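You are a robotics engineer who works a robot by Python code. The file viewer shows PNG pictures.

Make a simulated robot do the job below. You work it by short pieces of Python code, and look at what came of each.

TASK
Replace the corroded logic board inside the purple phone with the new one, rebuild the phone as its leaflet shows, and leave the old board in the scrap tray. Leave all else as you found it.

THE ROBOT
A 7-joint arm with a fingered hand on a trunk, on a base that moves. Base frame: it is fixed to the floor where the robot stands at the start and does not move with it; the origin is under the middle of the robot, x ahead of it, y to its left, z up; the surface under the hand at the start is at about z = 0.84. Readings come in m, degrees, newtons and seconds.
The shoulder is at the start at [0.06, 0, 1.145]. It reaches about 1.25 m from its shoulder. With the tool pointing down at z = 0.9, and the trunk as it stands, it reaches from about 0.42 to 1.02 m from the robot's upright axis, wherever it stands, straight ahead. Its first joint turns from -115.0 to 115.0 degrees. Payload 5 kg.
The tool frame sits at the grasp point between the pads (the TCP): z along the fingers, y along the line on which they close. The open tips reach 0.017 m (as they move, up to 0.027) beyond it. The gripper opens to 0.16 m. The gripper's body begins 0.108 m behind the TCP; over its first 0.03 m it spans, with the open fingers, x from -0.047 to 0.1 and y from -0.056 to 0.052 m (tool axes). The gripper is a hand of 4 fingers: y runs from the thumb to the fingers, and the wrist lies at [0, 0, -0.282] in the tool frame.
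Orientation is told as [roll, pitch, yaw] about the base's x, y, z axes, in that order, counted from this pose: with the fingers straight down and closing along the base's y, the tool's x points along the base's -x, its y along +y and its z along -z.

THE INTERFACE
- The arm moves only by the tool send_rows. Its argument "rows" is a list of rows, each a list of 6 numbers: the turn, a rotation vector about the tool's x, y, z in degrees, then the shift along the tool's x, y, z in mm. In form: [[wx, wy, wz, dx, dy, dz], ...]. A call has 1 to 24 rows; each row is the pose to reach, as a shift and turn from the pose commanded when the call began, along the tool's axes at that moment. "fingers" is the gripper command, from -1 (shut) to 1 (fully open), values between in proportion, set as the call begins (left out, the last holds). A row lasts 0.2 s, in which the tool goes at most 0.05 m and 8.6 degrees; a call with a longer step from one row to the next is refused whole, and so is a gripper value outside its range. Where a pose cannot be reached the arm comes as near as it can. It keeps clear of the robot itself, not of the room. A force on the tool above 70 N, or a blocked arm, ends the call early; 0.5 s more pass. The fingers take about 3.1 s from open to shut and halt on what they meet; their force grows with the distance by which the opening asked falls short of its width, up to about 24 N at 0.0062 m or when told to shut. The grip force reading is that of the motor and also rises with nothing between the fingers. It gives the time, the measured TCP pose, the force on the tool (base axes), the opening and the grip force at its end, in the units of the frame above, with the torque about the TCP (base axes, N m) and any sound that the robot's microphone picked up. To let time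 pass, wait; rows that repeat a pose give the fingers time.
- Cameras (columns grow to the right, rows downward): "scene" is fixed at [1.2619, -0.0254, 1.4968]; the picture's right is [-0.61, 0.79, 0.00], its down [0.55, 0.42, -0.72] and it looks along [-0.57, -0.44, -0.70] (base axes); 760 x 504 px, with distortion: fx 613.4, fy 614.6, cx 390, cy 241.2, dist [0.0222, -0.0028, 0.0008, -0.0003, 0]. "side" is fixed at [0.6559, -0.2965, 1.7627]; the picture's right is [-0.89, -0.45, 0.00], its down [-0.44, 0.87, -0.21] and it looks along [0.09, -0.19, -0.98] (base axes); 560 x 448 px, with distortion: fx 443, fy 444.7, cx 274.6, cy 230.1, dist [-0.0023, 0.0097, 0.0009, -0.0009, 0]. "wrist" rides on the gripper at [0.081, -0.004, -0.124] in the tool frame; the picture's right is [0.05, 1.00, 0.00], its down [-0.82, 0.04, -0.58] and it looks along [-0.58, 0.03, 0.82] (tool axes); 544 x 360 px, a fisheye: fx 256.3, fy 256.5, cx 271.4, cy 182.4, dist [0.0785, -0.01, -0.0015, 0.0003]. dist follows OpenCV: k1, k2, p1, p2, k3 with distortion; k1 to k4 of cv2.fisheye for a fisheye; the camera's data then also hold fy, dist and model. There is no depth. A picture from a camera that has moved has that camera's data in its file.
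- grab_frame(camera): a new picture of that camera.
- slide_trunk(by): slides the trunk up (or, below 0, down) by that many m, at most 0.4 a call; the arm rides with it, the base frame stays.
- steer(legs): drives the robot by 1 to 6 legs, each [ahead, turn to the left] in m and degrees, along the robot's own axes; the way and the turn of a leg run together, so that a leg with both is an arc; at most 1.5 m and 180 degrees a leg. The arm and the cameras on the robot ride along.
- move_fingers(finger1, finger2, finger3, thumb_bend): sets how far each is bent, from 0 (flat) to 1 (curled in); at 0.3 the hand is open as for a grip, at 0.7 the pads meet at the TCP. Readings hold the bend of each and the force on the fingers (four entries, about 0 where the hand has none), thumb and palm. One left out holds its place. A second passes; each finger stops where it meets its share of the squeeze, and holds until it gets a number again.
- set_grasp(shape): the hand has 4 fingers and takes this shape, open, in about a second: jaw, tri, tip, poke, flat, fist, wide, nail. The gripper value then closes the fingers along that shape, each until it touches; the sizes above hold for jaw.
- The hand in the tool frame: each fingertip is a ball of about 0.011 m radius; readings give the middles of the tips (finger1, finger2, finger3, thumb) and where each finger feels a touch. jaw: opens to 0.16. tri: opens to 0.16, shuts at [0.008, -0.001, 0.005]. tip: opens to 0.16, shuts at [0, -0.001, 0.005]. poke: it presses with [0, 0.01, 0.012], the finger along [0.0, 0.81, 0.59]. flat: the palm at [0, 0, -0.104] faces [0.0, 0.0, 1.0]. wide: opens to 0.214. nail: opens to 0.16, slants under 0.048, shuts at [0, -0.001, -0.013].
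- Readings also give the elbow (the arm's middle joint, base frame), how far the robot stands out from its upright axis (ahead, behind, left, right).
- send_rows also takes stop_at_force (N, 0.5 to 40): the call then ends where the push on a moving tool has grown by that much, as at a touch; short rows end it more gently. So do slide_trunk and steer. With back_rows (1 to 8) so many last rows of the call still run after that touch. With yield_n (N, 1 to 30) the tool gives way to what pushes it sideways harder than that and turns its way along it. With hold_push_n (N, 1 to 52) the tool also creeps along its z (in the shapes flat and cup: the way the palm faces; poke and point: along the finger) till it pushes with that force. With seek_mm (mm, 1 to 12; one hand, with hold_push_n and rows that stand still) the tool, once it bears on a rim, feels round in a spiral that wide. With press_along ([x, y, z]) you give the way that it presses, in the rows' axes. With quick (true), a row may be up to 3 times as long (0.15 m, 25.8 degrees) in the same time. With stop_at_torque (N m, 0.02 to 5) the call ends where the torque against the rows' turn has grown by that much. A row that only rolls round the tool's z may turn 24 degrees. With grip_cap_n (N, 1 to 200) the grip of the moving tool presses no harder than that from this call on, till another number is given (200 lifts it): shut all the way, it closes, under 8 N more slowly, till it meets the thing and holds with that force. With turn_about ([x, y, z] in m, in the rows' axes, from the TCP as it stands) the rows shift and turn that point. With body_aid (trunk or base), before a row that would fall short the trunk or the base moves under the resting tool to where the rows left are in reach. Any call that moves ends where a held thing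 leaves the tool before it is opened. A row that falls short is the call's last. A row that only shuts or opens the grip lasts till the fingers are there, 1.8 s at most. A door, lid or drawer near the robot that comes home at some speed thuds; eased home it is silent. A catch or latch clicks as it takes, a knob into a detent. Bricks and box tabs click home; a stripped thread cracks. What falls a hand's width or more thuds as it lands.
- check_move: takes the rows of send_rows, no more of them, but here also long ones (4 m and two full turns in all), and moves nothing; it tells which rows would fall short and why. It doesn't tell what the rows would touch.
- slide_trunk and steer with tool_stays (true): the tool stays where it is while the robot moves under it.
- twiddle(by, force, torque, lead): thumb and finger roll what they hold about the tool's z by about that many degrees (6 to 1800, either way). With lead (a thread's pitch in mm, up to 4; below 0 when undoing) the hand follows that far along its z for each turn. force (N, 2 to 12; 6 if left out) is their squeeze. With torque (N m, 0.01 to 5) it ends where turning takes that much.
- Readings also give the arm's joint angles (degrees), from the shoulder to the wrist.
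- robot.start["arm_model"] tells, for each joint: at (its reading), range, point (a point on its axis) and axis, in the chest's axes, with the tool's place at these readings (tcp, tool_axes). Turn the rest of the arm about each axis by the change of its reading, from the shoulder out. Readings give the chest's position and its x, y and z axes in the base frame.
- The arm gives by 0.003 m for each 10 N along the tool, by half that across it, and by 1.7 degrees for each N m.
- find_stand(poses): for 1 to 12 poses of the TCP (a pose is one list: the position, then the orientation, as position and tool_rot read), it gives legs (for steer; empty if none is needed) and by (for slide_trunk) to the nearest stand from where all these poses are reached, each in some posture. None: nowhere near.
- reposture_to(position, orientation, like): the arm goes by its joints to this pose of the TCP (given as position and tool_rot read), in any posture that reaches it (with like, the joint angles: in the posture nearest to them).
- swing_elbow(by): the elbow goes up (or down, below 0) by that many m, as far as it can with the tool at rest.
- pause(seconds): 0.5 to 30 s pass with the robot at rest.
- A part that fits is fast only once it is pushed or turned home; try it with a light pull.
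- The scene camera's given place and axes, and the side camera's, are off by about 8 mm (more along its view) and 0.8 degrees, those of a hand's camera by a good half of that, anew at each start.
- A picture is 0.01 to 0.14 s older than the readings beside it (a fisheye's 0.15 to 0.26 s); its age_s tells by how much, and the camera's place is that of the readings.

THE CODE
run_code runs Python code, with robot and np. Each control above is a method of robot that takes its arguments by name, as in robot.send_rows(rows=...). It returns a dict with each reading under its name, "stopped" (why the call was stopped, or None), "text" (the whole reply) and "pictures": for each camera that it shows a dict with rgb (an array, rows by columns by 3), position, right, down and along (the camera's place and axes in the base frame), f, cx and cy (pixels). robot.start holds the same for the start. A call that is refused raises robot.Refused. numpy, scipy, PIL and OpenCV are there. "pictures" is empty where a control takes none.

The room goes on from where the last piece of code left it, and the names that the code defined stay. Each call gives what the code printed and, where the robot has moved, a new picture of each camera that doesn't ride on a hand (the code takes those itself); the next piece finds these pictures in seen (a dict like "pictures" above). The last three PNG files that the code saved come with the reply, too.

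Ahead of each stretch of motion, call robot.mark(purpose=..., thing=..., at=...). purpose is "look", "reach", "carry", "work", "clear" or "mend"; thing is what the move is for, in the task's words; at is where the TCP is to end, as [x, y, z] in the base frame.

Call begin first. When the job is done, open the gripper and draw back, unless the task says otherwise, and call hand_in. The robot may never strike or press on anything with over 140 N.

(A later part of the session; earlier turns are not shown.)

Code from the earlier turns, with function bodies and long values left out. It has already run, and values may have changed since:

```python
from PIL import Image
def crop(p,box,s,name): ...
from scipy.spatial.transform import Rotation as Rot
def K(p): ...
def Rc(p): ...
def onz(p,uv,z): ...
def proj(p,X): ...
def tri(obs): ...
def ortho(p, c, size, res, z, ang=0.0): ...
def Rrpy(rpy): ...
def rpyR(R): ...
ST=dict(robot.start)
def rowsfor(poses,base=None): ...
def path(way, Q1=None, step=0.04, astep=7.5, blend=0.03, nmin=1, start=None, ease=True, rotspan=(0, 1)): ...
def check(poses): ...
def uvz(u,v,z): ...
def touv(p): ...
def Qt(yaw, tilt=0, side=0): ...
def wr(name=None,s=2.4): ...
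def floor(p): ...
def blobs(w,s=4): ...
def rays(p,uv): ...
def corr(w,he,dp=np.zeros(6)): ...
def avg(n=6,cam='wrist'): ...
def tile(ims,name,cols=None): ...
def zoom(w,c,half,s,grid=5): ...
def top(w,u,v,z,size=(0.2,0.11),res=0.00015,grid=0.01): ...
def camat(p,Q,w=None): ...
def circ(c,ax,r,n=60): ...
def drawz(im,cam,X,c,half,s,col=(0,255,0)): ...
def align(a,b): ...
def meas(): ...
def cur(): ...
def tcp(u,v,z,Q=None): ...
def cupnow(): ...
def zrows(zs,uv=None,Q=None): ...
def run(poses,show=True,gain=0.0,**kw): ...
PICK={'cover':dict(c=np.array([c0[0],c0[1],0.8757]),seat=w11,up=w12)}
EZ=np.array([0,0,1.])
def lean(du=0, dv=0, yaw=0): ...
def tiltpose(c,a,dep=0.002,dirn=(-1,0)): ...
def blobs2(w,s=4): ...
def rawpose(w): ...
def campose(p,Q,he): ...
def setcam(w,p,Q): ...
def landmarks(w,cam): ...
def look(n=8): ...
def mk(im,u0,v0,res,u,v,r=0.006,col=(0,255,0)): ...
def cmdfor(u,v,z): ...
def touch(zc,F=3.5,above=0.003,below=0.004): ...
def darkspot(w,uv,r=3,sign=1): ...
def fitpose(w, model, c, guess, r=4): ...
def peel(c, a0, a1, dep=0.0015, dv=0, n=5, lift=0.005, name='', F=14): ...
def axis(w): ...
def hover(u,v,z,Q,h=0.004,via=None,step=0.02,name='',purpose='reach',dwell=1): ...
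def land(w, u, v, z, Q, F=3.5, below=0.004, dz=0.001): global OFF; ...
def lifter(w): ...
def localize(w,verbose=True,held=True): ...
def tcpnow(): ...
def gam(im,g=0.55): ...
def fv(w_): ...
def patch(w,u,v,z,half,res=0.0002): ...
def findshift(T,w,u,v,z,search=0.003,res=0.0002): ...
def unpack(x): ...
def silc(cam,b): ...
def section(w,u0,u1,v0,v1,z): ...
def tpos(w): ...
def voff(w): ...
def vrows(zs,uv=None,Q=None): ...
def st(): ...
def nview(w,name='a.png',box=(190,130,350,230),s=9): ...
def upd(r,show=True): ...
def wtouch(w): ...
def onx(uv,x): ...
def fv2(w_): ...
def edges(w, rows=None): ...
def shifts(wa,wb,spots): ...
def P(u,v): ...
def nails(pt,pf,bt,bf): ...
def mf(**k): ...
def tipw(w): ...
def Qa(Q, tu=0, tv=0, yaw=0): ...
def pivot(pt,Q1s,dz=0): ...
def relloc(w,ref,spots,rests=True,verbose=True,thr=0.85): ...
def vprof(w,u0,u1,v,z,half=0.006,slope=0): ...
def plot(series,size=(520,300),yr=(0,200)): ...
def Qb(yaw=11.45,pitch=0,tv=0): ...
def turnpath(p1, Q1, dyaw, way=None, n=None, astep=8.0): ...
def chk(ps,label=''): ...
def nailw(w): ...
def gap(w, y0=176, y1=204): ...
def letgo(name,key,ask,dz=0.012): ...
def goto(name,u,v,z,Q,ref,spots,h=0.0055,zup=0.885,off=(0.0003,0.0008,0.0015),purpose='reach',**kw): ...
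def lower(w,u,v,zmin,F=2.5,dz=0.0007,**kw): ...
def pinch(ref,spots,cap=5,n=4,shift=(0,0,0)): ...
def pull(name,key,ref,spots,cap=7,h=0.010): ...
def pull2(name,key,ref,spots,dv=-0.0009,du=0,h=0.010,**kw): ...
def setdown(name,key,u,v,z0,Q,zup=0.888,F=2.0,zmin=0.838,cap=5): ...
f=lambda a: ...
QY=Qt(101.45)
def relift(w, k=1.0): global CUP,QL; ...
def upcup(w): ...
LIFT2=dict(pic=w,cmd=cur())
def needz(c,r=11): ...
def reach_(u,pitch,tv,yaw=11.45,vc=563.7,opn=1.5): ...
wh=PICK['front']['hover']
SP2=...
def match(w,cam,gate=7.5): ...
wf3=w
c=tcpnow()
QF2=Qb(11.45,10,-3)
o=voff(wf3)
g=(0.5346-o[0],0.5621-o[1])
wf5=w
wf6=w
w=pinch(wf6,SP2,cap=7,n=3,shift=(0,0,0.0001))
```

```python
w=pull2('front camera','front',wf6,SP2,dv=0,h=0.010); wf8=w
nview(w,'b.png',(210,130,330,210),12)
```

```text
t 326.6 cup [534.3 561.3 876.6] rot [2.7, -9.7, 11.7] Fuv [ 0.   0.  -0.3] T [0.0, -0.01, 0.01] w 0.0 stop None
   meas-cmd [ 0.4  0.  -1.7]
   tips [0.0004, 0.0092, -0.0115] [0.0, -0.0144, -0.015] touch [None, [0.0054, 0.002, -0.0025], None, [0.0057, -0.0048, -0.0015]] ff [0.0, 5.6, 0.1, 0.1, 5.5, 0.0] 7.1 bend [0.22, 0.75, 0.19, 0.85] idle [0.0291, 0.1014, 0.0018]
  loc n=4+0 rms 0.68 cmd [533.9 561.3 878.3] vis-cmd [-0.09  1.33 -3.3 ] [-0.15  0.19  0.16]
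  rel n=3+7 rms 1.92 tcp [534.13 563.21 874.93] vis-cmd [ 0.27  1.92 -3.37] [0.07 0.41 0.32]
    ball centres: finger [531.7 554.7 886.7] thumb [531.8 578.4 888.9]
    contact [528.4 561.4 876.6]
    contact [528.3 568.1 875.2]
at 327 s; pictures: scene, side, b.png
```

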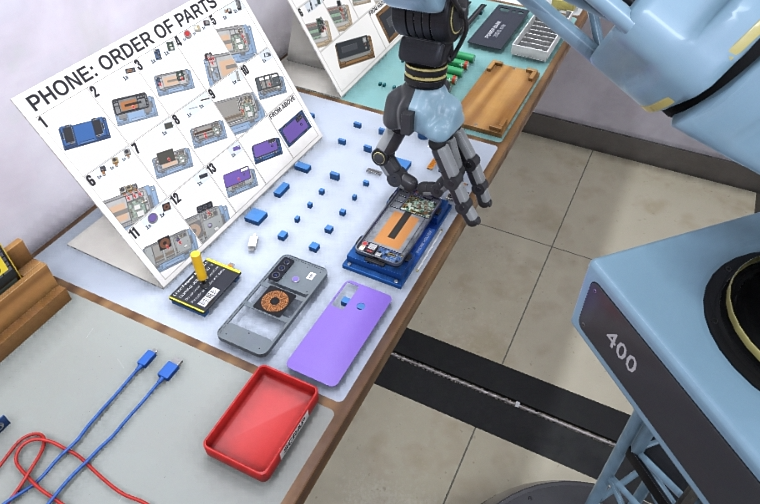

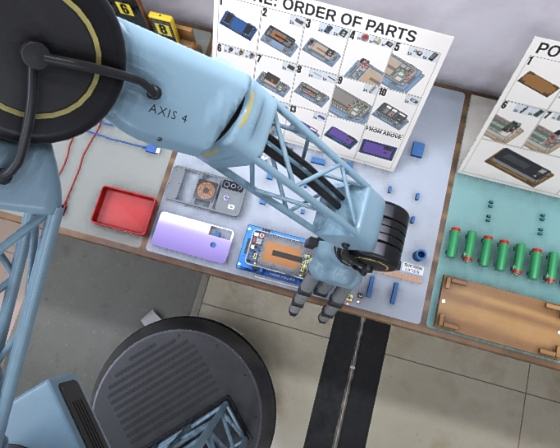

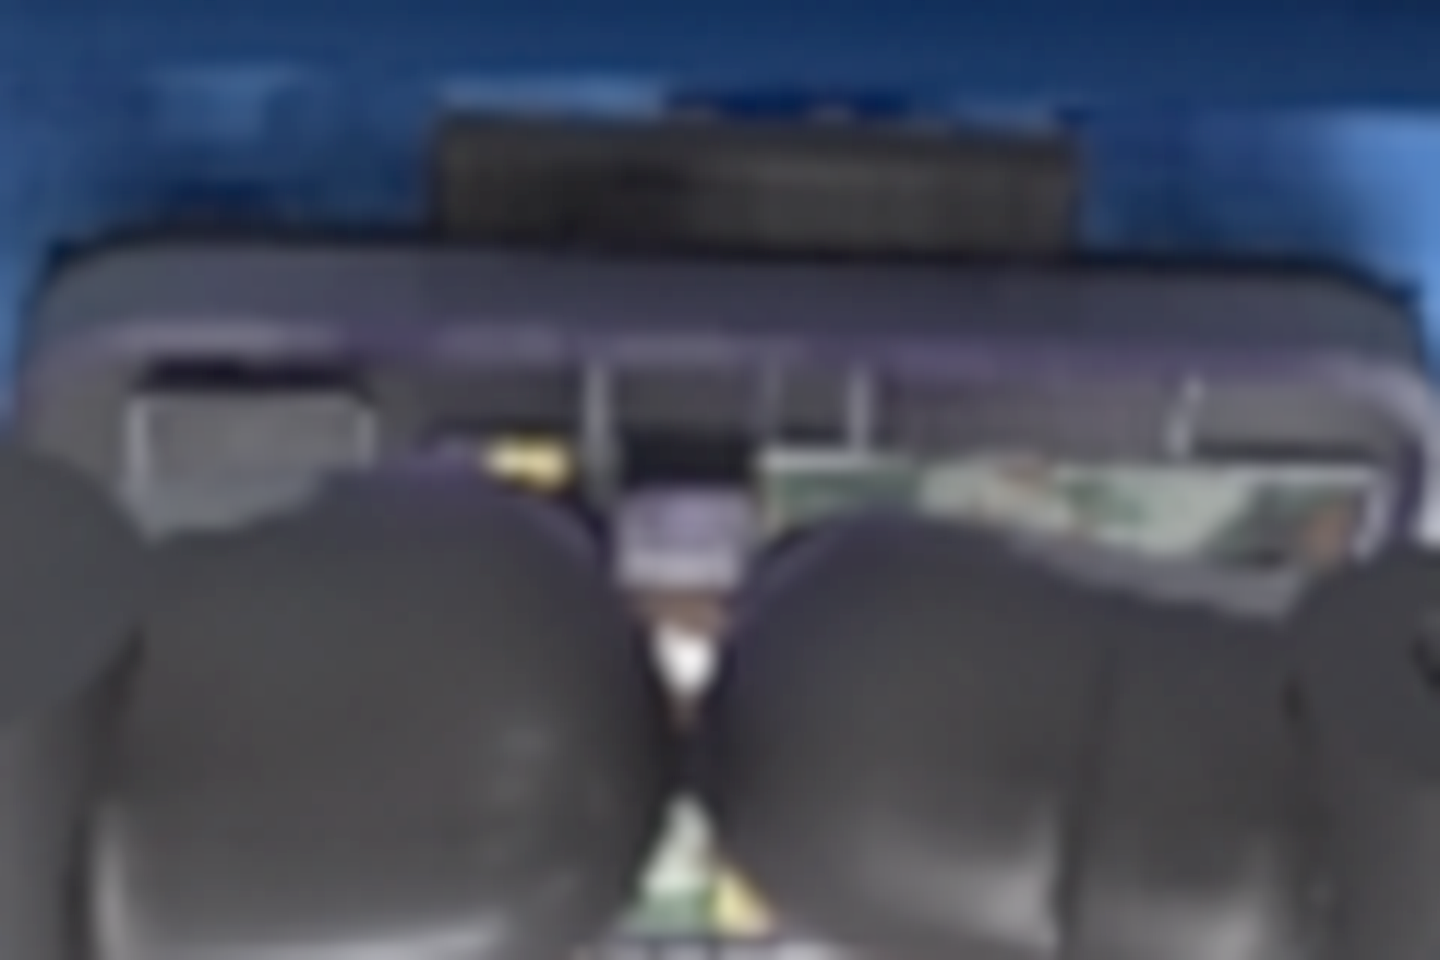

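```python
Image.fromarray(np.vstack([gam(top(x,0.600,0.561,0.8655,size=(0.18,0.085),res=0.00013),0.8) for x in (wh,wf8)])).save('a.png')
S_=seen['scene']; crop(S_,(330,170,470,290),10,'b.png')
crop(seen['side'],(215,0,455,175),6,'c.png')
```

```text
at 327 s; pictures: a.png, b.png, c.png
```

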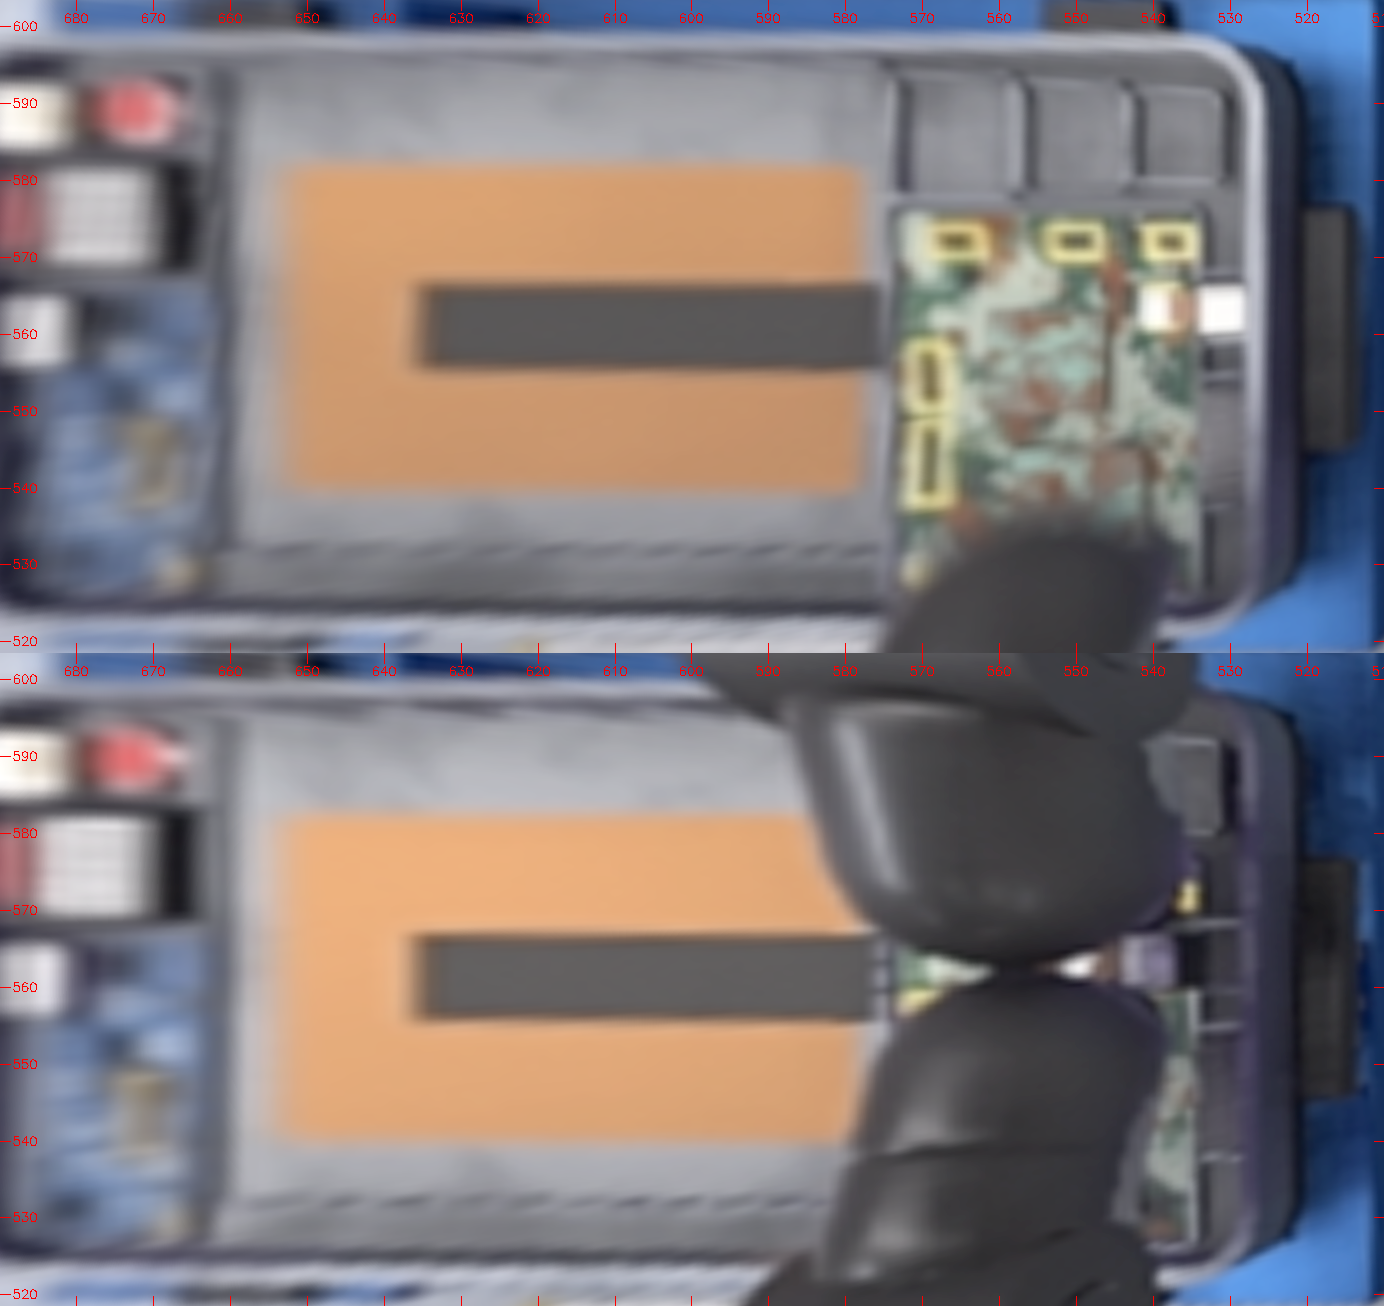

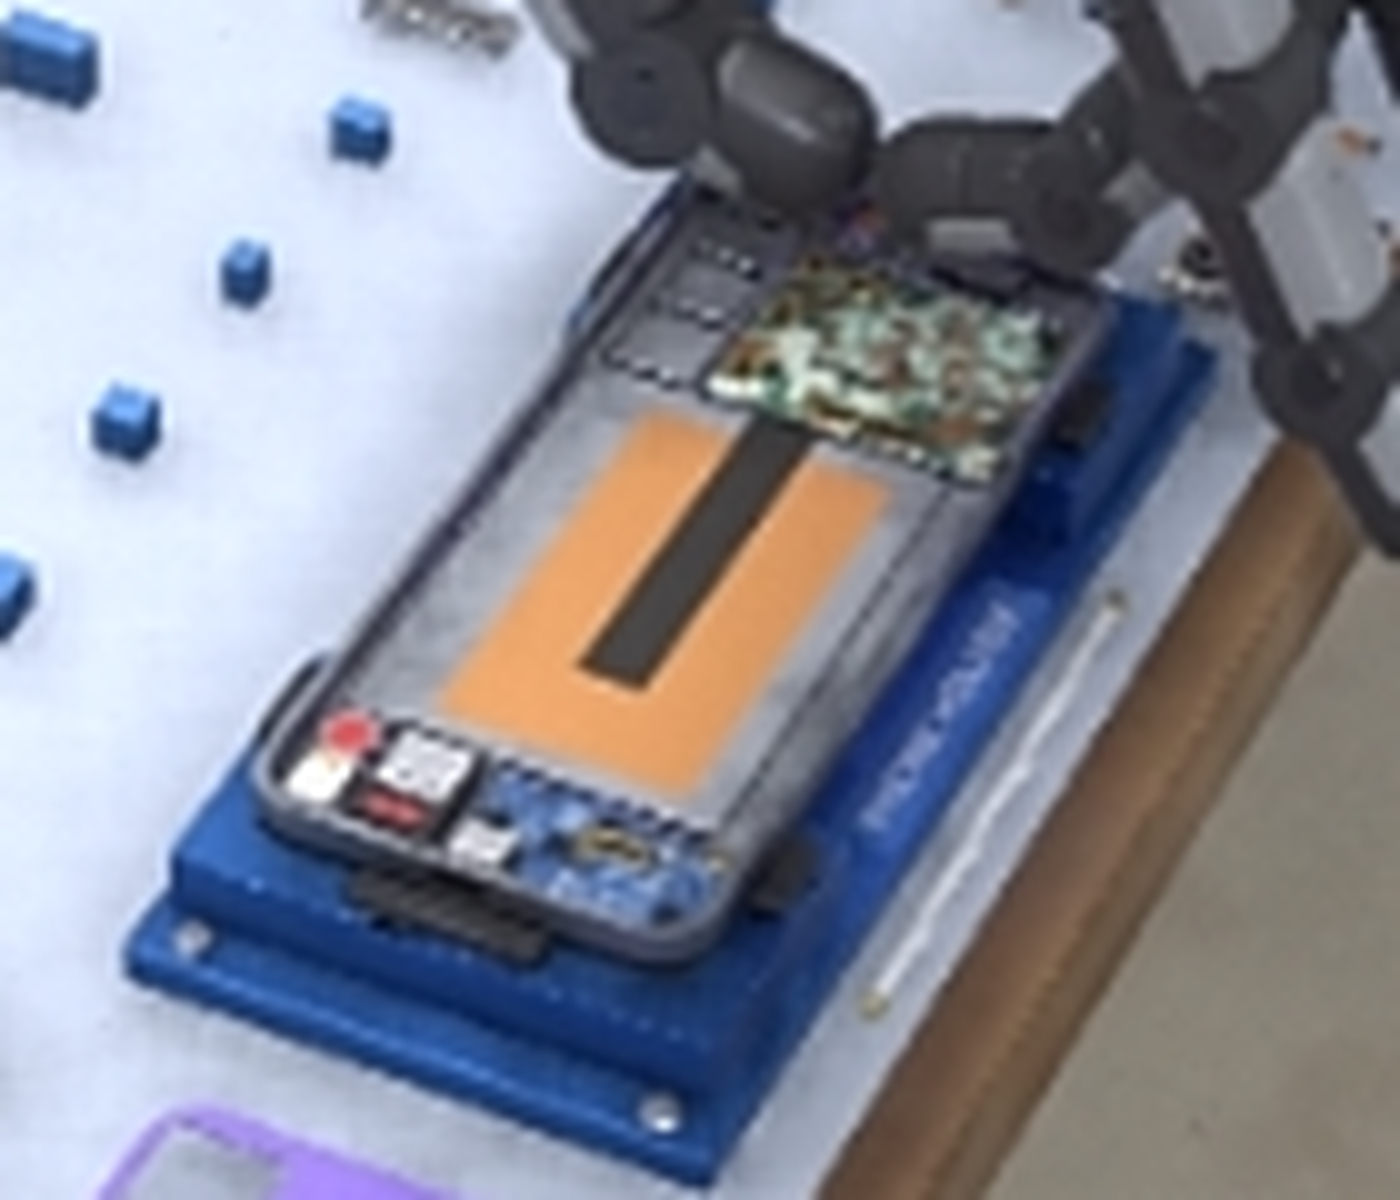

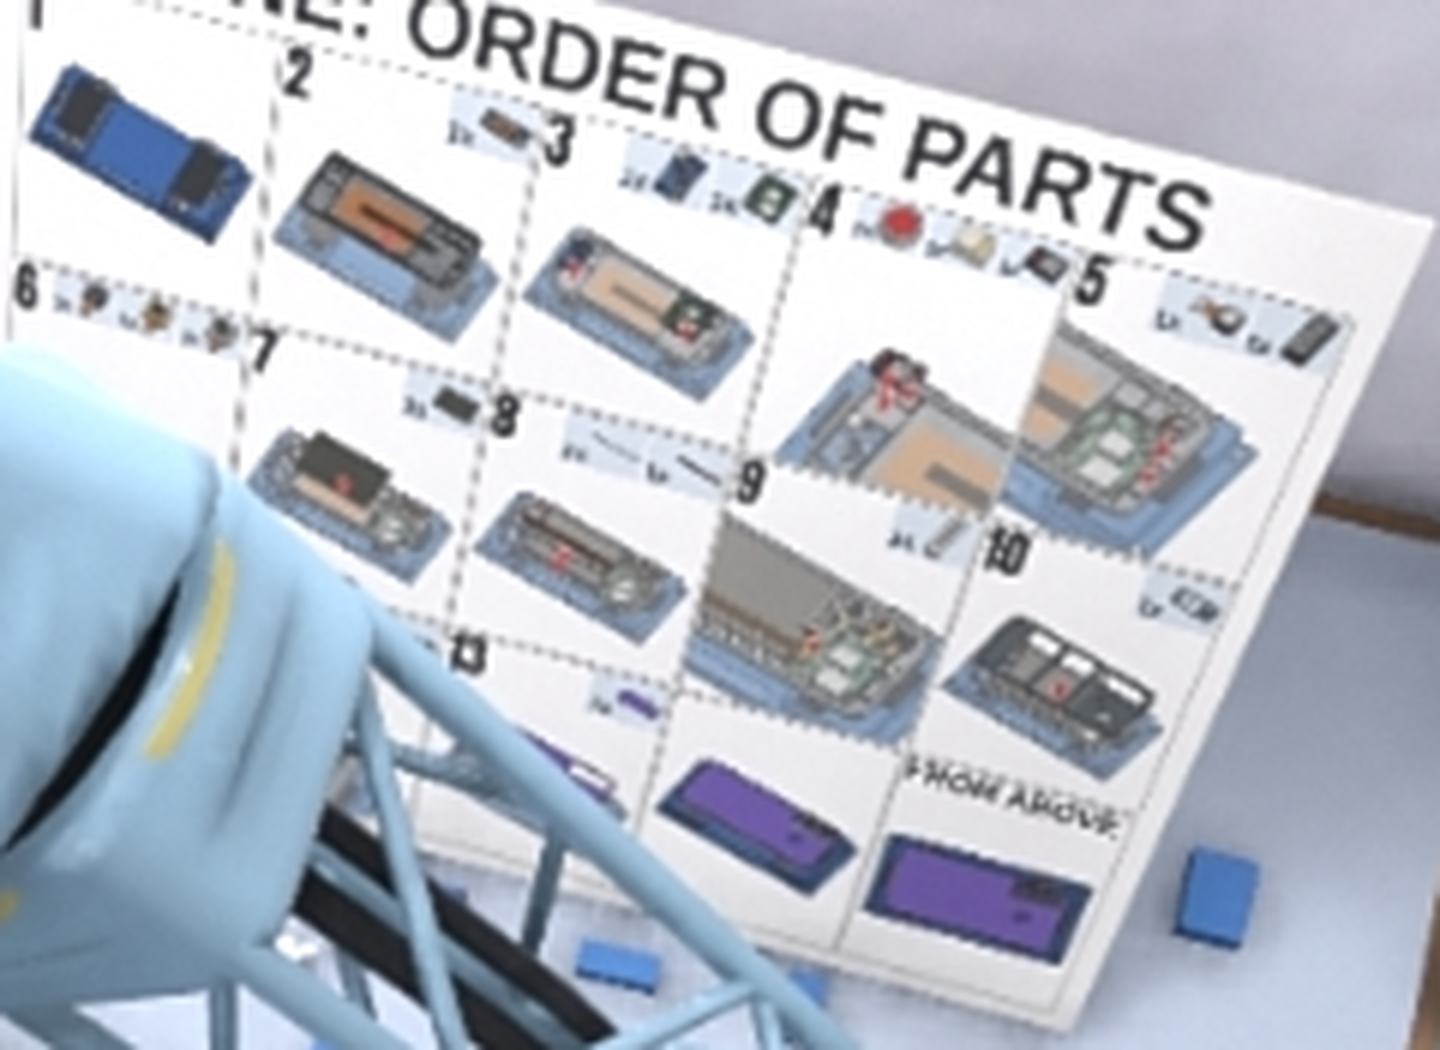

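```python
c=tcpnow(); robot.mark(purpose='carry',thing='front camera',at=list(uvz(0.612,0.5595,0.867)))
run(path([uvz(0.55,c[1],0.882),uvz(0.612,0.5585,0.880),uvz(0.612,0.5585,0.8725)],QF2,step=0.025,blend=0.012),grip_cap_n=5); st()
if not ST['stopped']:
    r=run(vrows(np.arange(0.8718,0.863,-0.0006),(0.612,0.5585),QF2),stop_at_force=2.2); st()
    w=look(8); tipw(w); PICK['front'].update(rest=w,restcmd=cur(),resttips=ST['fingertips'])
    nview(w,'b.png',(210,130,330,210),12)
```

```text
t 328.1 cup [611.8 557.6 869.3] rot [3.0, -10.2, 11.6] Fuv [-0.3  0.5 -1.1] T [0.03, -0.01, -0.01] w 0.0 stop None
   meas-cmd [-0.2 -0.9 -3.2]
   tips [0.0003, 0.0092, -0.0118] [-0.0001, -0.0126, -0.0145] touch [None, [0.0051, 0.0023, -0.0021], None, [0.0042, -0.0044, -0.0019]] ff [0.0, 4.1, 0.0, 0.1, 4.2, 0.0] 5.0 bend [0.24, 0.74, 0.18, 0.85] idle [0.0307, 0.0986, 0.0027]
t 330.7 cup [611.2 560.6 866.4] rot [2.8, -10.3, 11.6] Fuv [-0.4 -0.5  0.3] T [-0.03, 0.01, -0.01] w 0.0 stop stopped in row 10: the force on the tool changed by as much as was asked; the commanded pose now lies on the row's line, as far along as the tool got
   >> stopped in row 10: the force on the tool changed by as much as was asked; the commanded pose now lies on the row's line, as far along as the tool got
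   tips [0.0003, 0.0092, -0.0118] [-0.0001, -0.0126, -0.0145] touch [None, [0.0042, 0.0017, -0.0016], None, [0.0051, -0.0055, -0.002]] ff [0.0, 4.1, 0.1, 0.1, 4.8, 0.0] 5.0 bend [0.24, 0.74, 0.18, 0.85] idle [0.0307, 0.0986, 0.0027]
  loc n=6+0 rms 0.59 cmd [612.  558.5 866.4] vis-cmd [-0.73  1.82  0.03] [-0.07 -0.13  0.19]
    ball centres: finger [608.8 551.7 878.4] thumb [609.  573.6 880.1]
    contact [606.8 558.7 867.4]
    contact [606.  565.9 867.2]
at 331 s; pictures: scene, side, b.png
```

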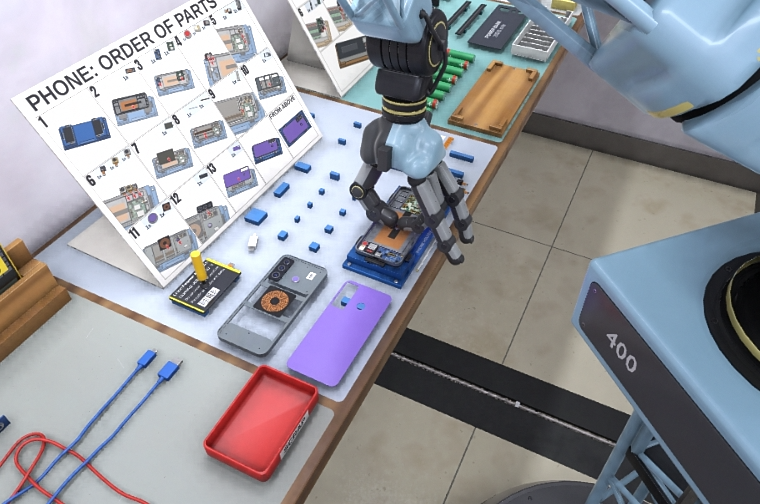

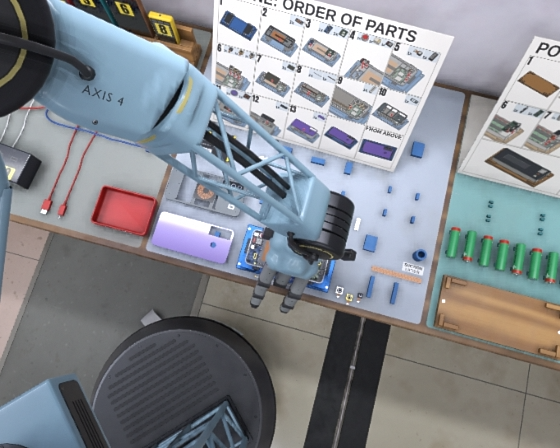

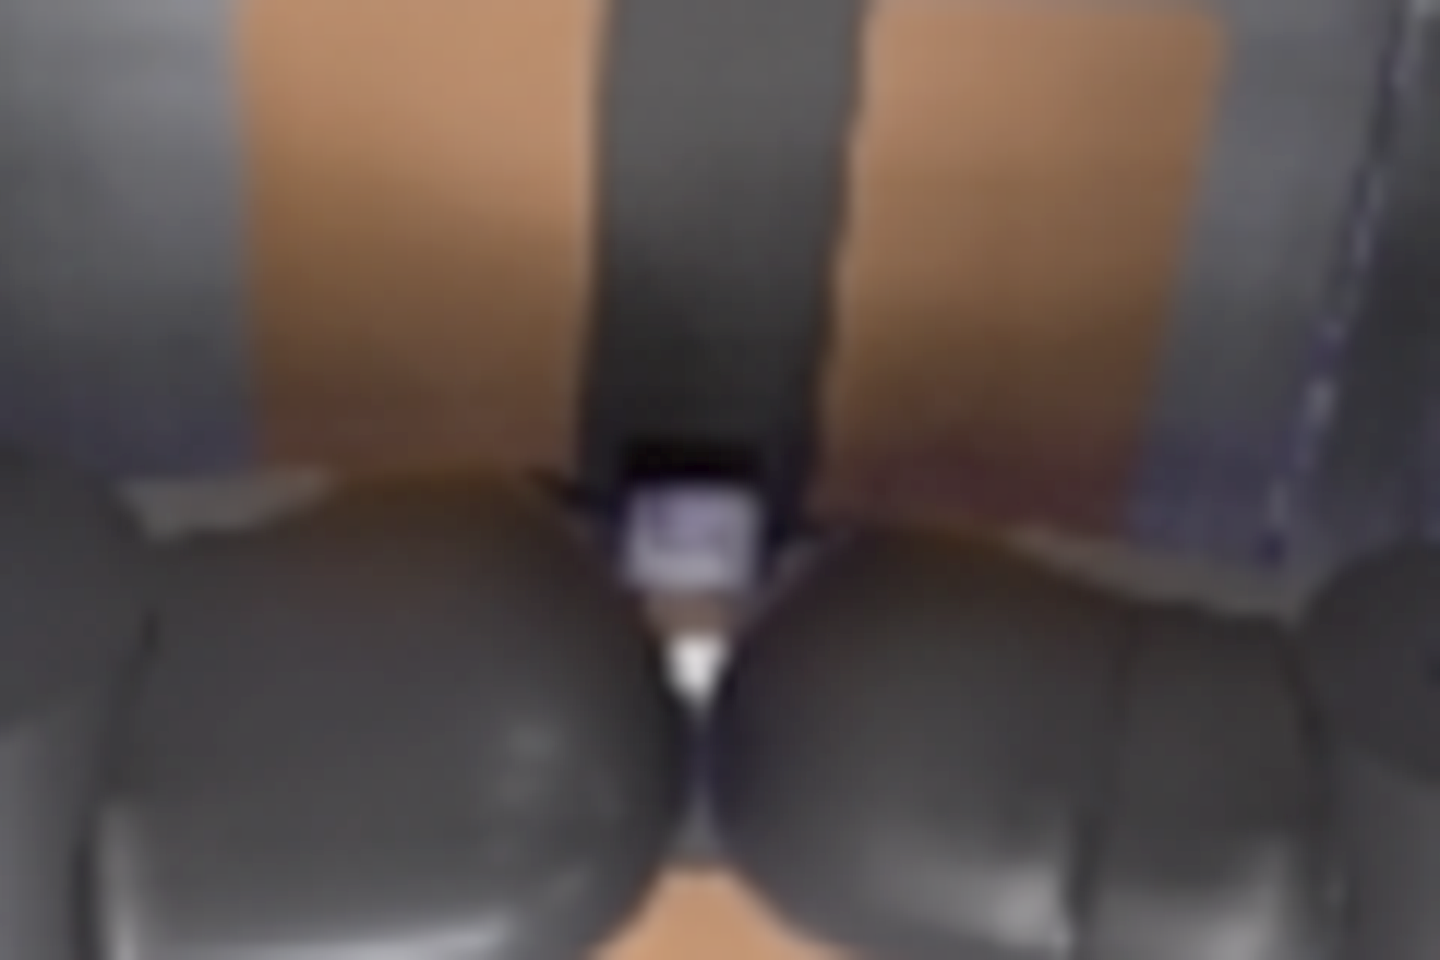

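```python
c=tcpnow(); robot.mark(purpose='clear',thing='front camera',at=list(uvz(c[0],c[1],c[2]+0.014)))
run(vrows(c[2]+np.array([0.0,0.0001,0.0004,0.002,0.007,0.014,0.014])),fingers=fv(0.005),grip_cap_n=200); st()
w=look(8); PICK['front']['left']=w
nview(w,'b.png',(210,120,330,200),12)
crop(seen['scene'],(350,180,450,280),12,'a.png')
```

```text
t 333.0 cup [612.  558.8 881.1] rot [2.8, -10.3, 11.5] Fuv [-0.5 -0.3  0.7] T [0.0, 0.02, 0.0] w 0.0047 stop None
   meas-cmd [0.  0.3 0.7]
   tips [0.0, 0.0116, -0.0114] [-0.0003, -0.0146, -0.014] touch None ff [0.0, 0.1, 0.0, 0.0, 0.0, 0.1] 0.0 bend [0.02, 0.74, 0.03, 0.6] idle [0.0303, 0.1239, -0.0151]
  loc n=6+0 rms 0.61 cmd [612.  558.5 880.4] vis-cmd [-0.5   1.35  0.51] [ 0.01 -0.05  0.13]
at 333 s; pictures: scene, side, b.png, a.png
```

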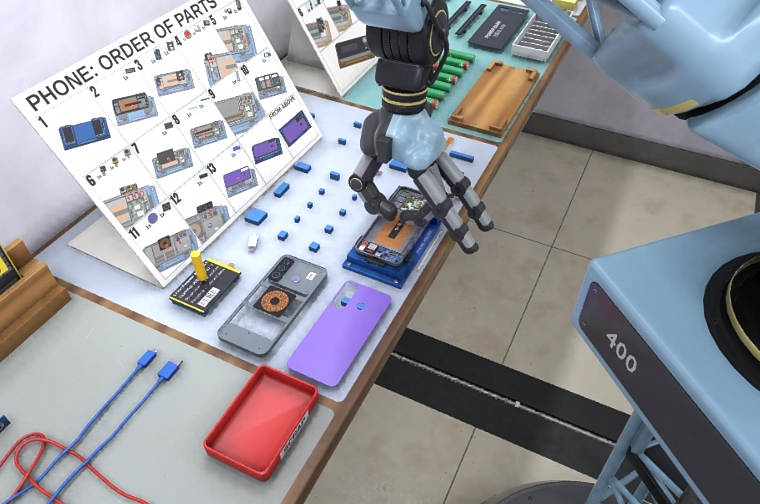

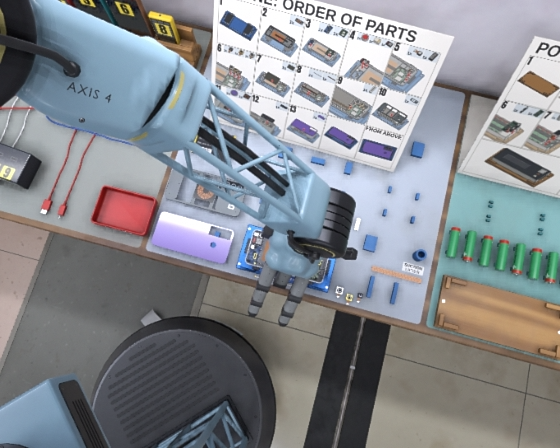

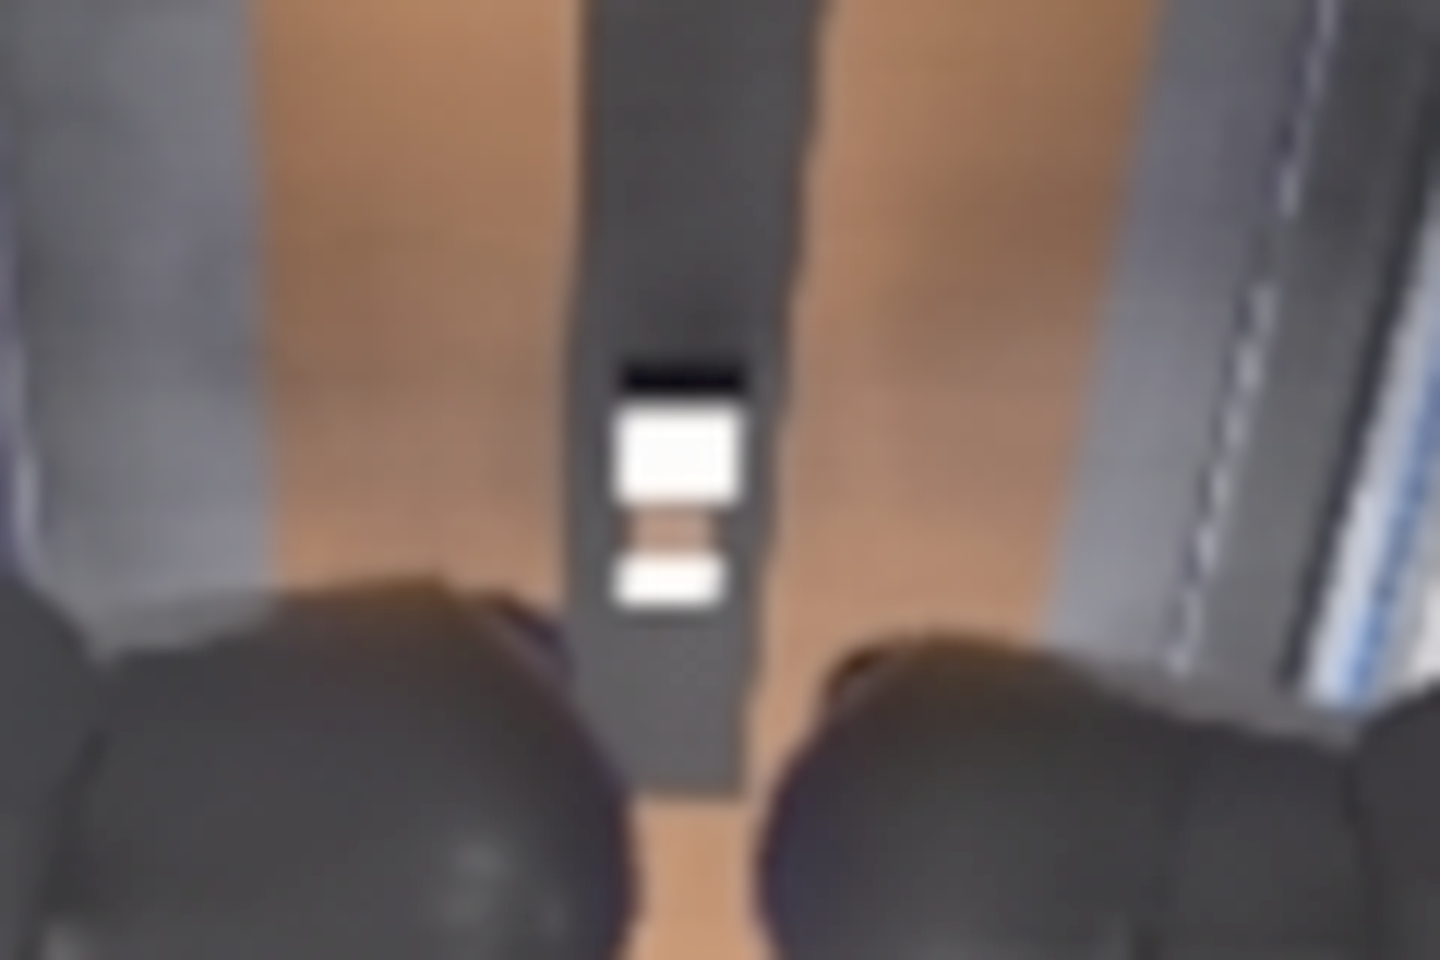

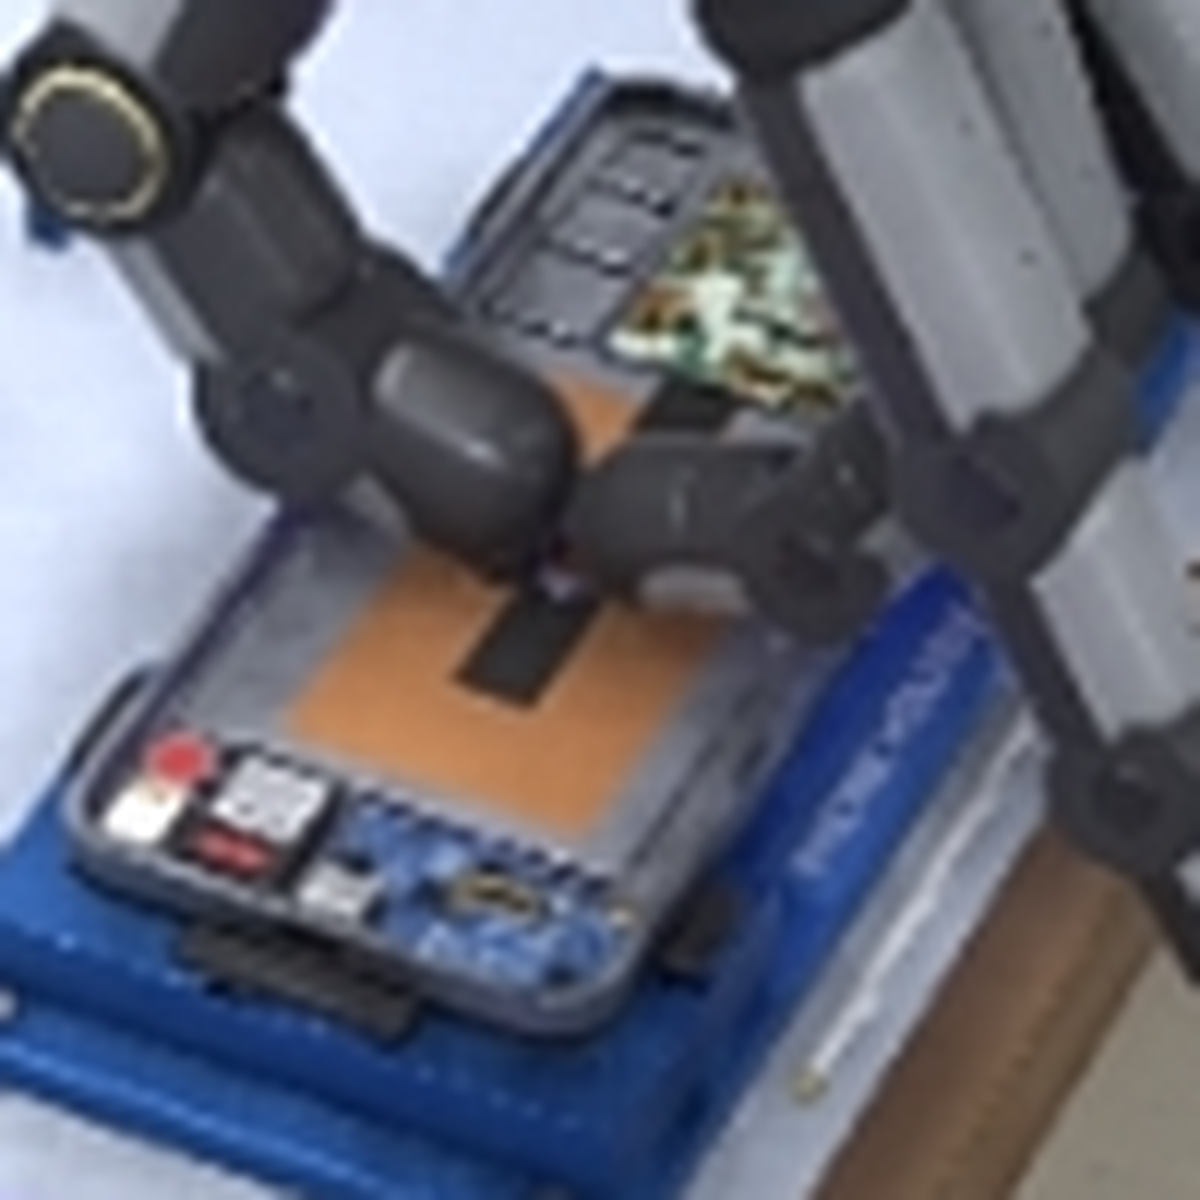

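```python
def upright(a,Q0):
    a=np.array(a,float); a/=np.linalg.norm(a); n=Q0@a; rv=np.cross(n,-EZ)
    return Rot.from_rotvec(rv/np.linalg.norm(rv)*np.arcsin(np.linalg.norm(rv))).as_matrix()@Q0
QG=upright([0.0,-0.06,1],QY)
wl_=LIFT2['left']; print('top',touv(onz(wl_,(150+707/6-.5,70+512/6-.5),0.9135)[0])*1000)
g=np.array([0.8217,0.7590,0.8559]); CUPG=np.array([0,-0.004,0.0485])
pT=uvz(*g)-QG@CUPG
ps=turnpath(pT+EZ*0.033,QG,90,way=[uvz(0.62,0.565,0.925),uvz(0.74,0.68,0.95)],n=17)
ps+=[ps[-1]]
r=chk(ps)
if 'every row' in r['text']:
    robot.mark(purpose='reach',thing='suction lifter',at=list(pT))
    run(ps[:6]); print(tcpnow()); upd(robot.set_grasp(shape='tip'))
    run(ps[6:],fingers=fv(0.032)); st()
    w=look(8); wl2=w; nview(w,'b.png',(190,90,350,210),9)
```

```text
top [821.7625 760.3591 913.5   ]
 every row is in reach
t 334.7 cup [655.3 598.6 931.5] rot [3.2, -6.7, 41.9] Fuv [-0.   0.5  0. ] T [-0.03, -0.03, 0.0] w 0.0047 stop None
   meas-cmd [ 0.3  0.1 -0.8]
[0.655  0.5985 0.9323]
t 335.6 cup [655.5 598.4 931.4] rot [3.1, -6.8, 41.9] Fuv [ 0.1 -0.5 -0.1] T [0.05, 0.0, 0.0] w 0.1592 stop None
t 338.5 cup [820.8 758.  939.4] rot [3.6, -0.1, 101.7] Fuv [1.5 0.4 0.1] T [0.01, 0.0, -0.02] w 0.0332 stop None
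   meas-cmd [ 0.1 -1.   1.8]
   tips [0.0, 0.0258, 0.0066] [0.0004, -0.0305, 0.004] touch None ff [0.0, 0.1, 0.1, 0.1, 0.1, 0.0] 0.1 bend [0.02, 0.62, 0.02, 0.61] idle [0.0306, 0.124, -0.0138]
  loc n=9+0 rms 2.19 cmd [820.6 759.  937.6] vis-cmd [0.93 2.42 1.74] [-0.    0.21 -0.04]
at 338 s; pictures: scene, side, b.png
```

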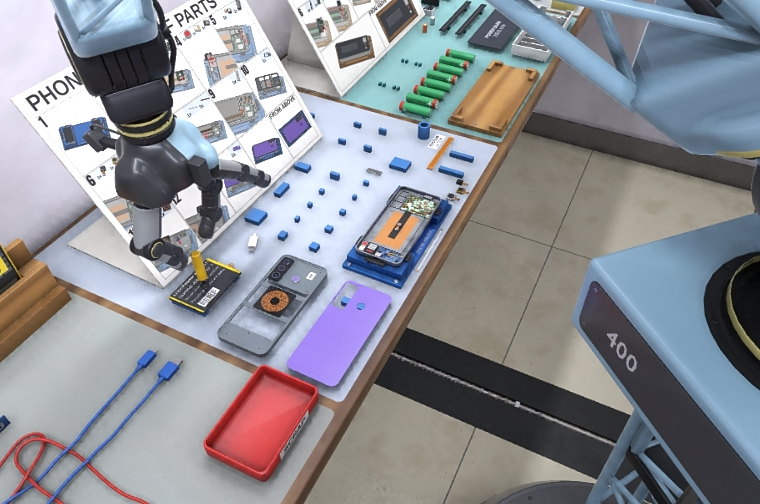

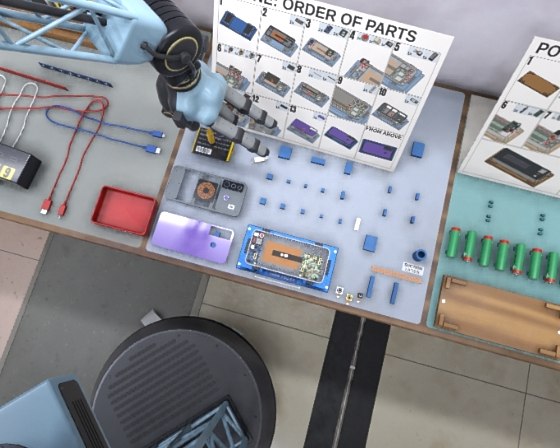

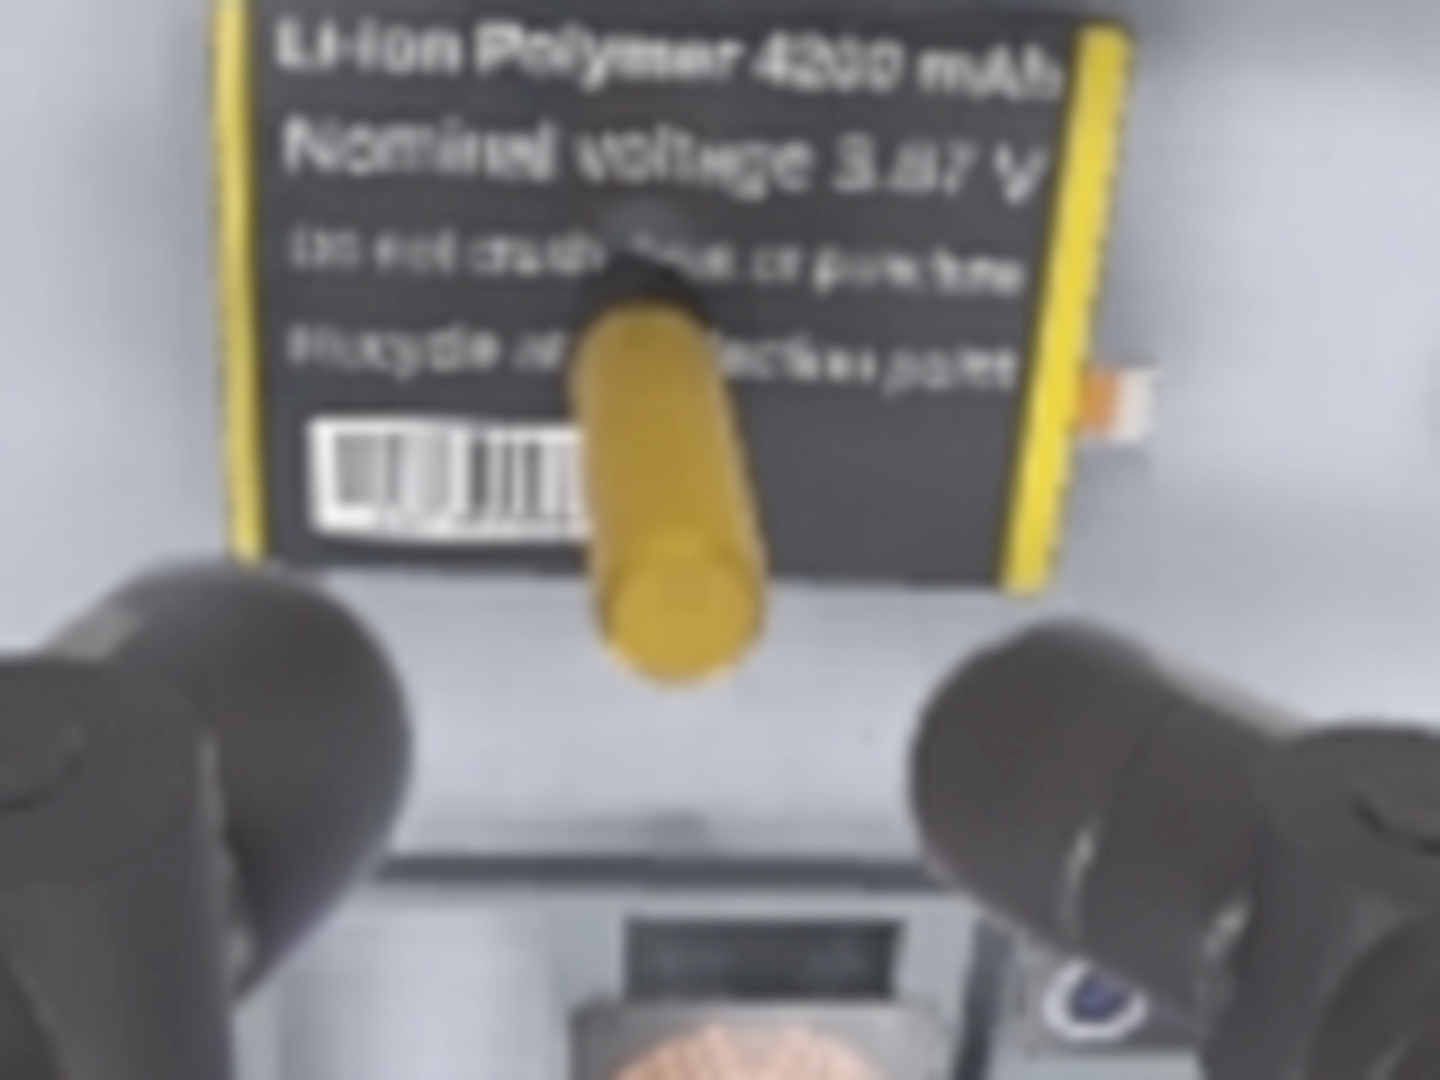

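```python
tp=touv(onz(wl2,(190+680/9-.5,90+612/9-.5),0.9135)[0]); print(tp*1000, tpos(wl2)*1000)
o=voff(wl2)
pT=uvz(tp[0]-o[0],tp[1]-o[1],0.8559)-QG@CUPG; print(touv(pT))
run(path([pT],QG,step=0.014,nmin=3))
run([cur()]*3,fingers=-1,grip_cap_n=16); st()
HELD=True; CUP=CUPG.copy(); QL=QG.copy()
w=look(8); print(axis(w)); wl3=w; nview(w,'b.png',(190,90,350,210),9)
```

```text
[822.0526 760.1657 913.5   ] [821.5375 761.4153 939.2917]
[0.82   0.7578 0.9046]
t 339.8 cup [820.  757.1 903.7] rot [3.6, -0.1, 101.6] Fuv [0.1 0.1 0.1] T [0.01, 0.04, 0.02] w 0.0313 stop None
   meas-cmd [-0.  -0.7 -0.9]
t 341.9 cup [820.  757.6 903.9] rot [3.6, -0.1, 101.6] Fuv [-1.   0.1  0.2] T [0.01, 0.05, 0.01] w 0.0083 stop None
   >> mean force: [0.02, -0.09, -0.2]
   meas-cmd [-0.  -0.2 -0.7]
   tips [0.0001, 0.014, 0.0064] [0.0003, -0.0159, 0.0043] touch [None, [0.0019, 0.0063, 0.0054], None, [0.0009, -0.0068, 0.0051]] ff [0.1, 13.3, 0.0, 0.0, 14.1, 0.0] 16.5 bend [0.16, 0.69, 0.19, 0.68] idle [0.0302, 0.1077, -0.0017]
  loc n=6+0 rms 1.47 cmd [821.1 757.8 855.9] vis-cmd [0.39 1.57 0.2 ] [ 0.01  0.2  -0.16] cup [820.6 761.3 856.2] L [265.4 140.  270.6 193.7]
(array([-0.89, -1.97]), array([-0.    ,  0.0015, -0.009 ]), array([ 0.0353, -0.0789,  0.9963]))
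at 342 s; pictures: scene, side, b.png
```

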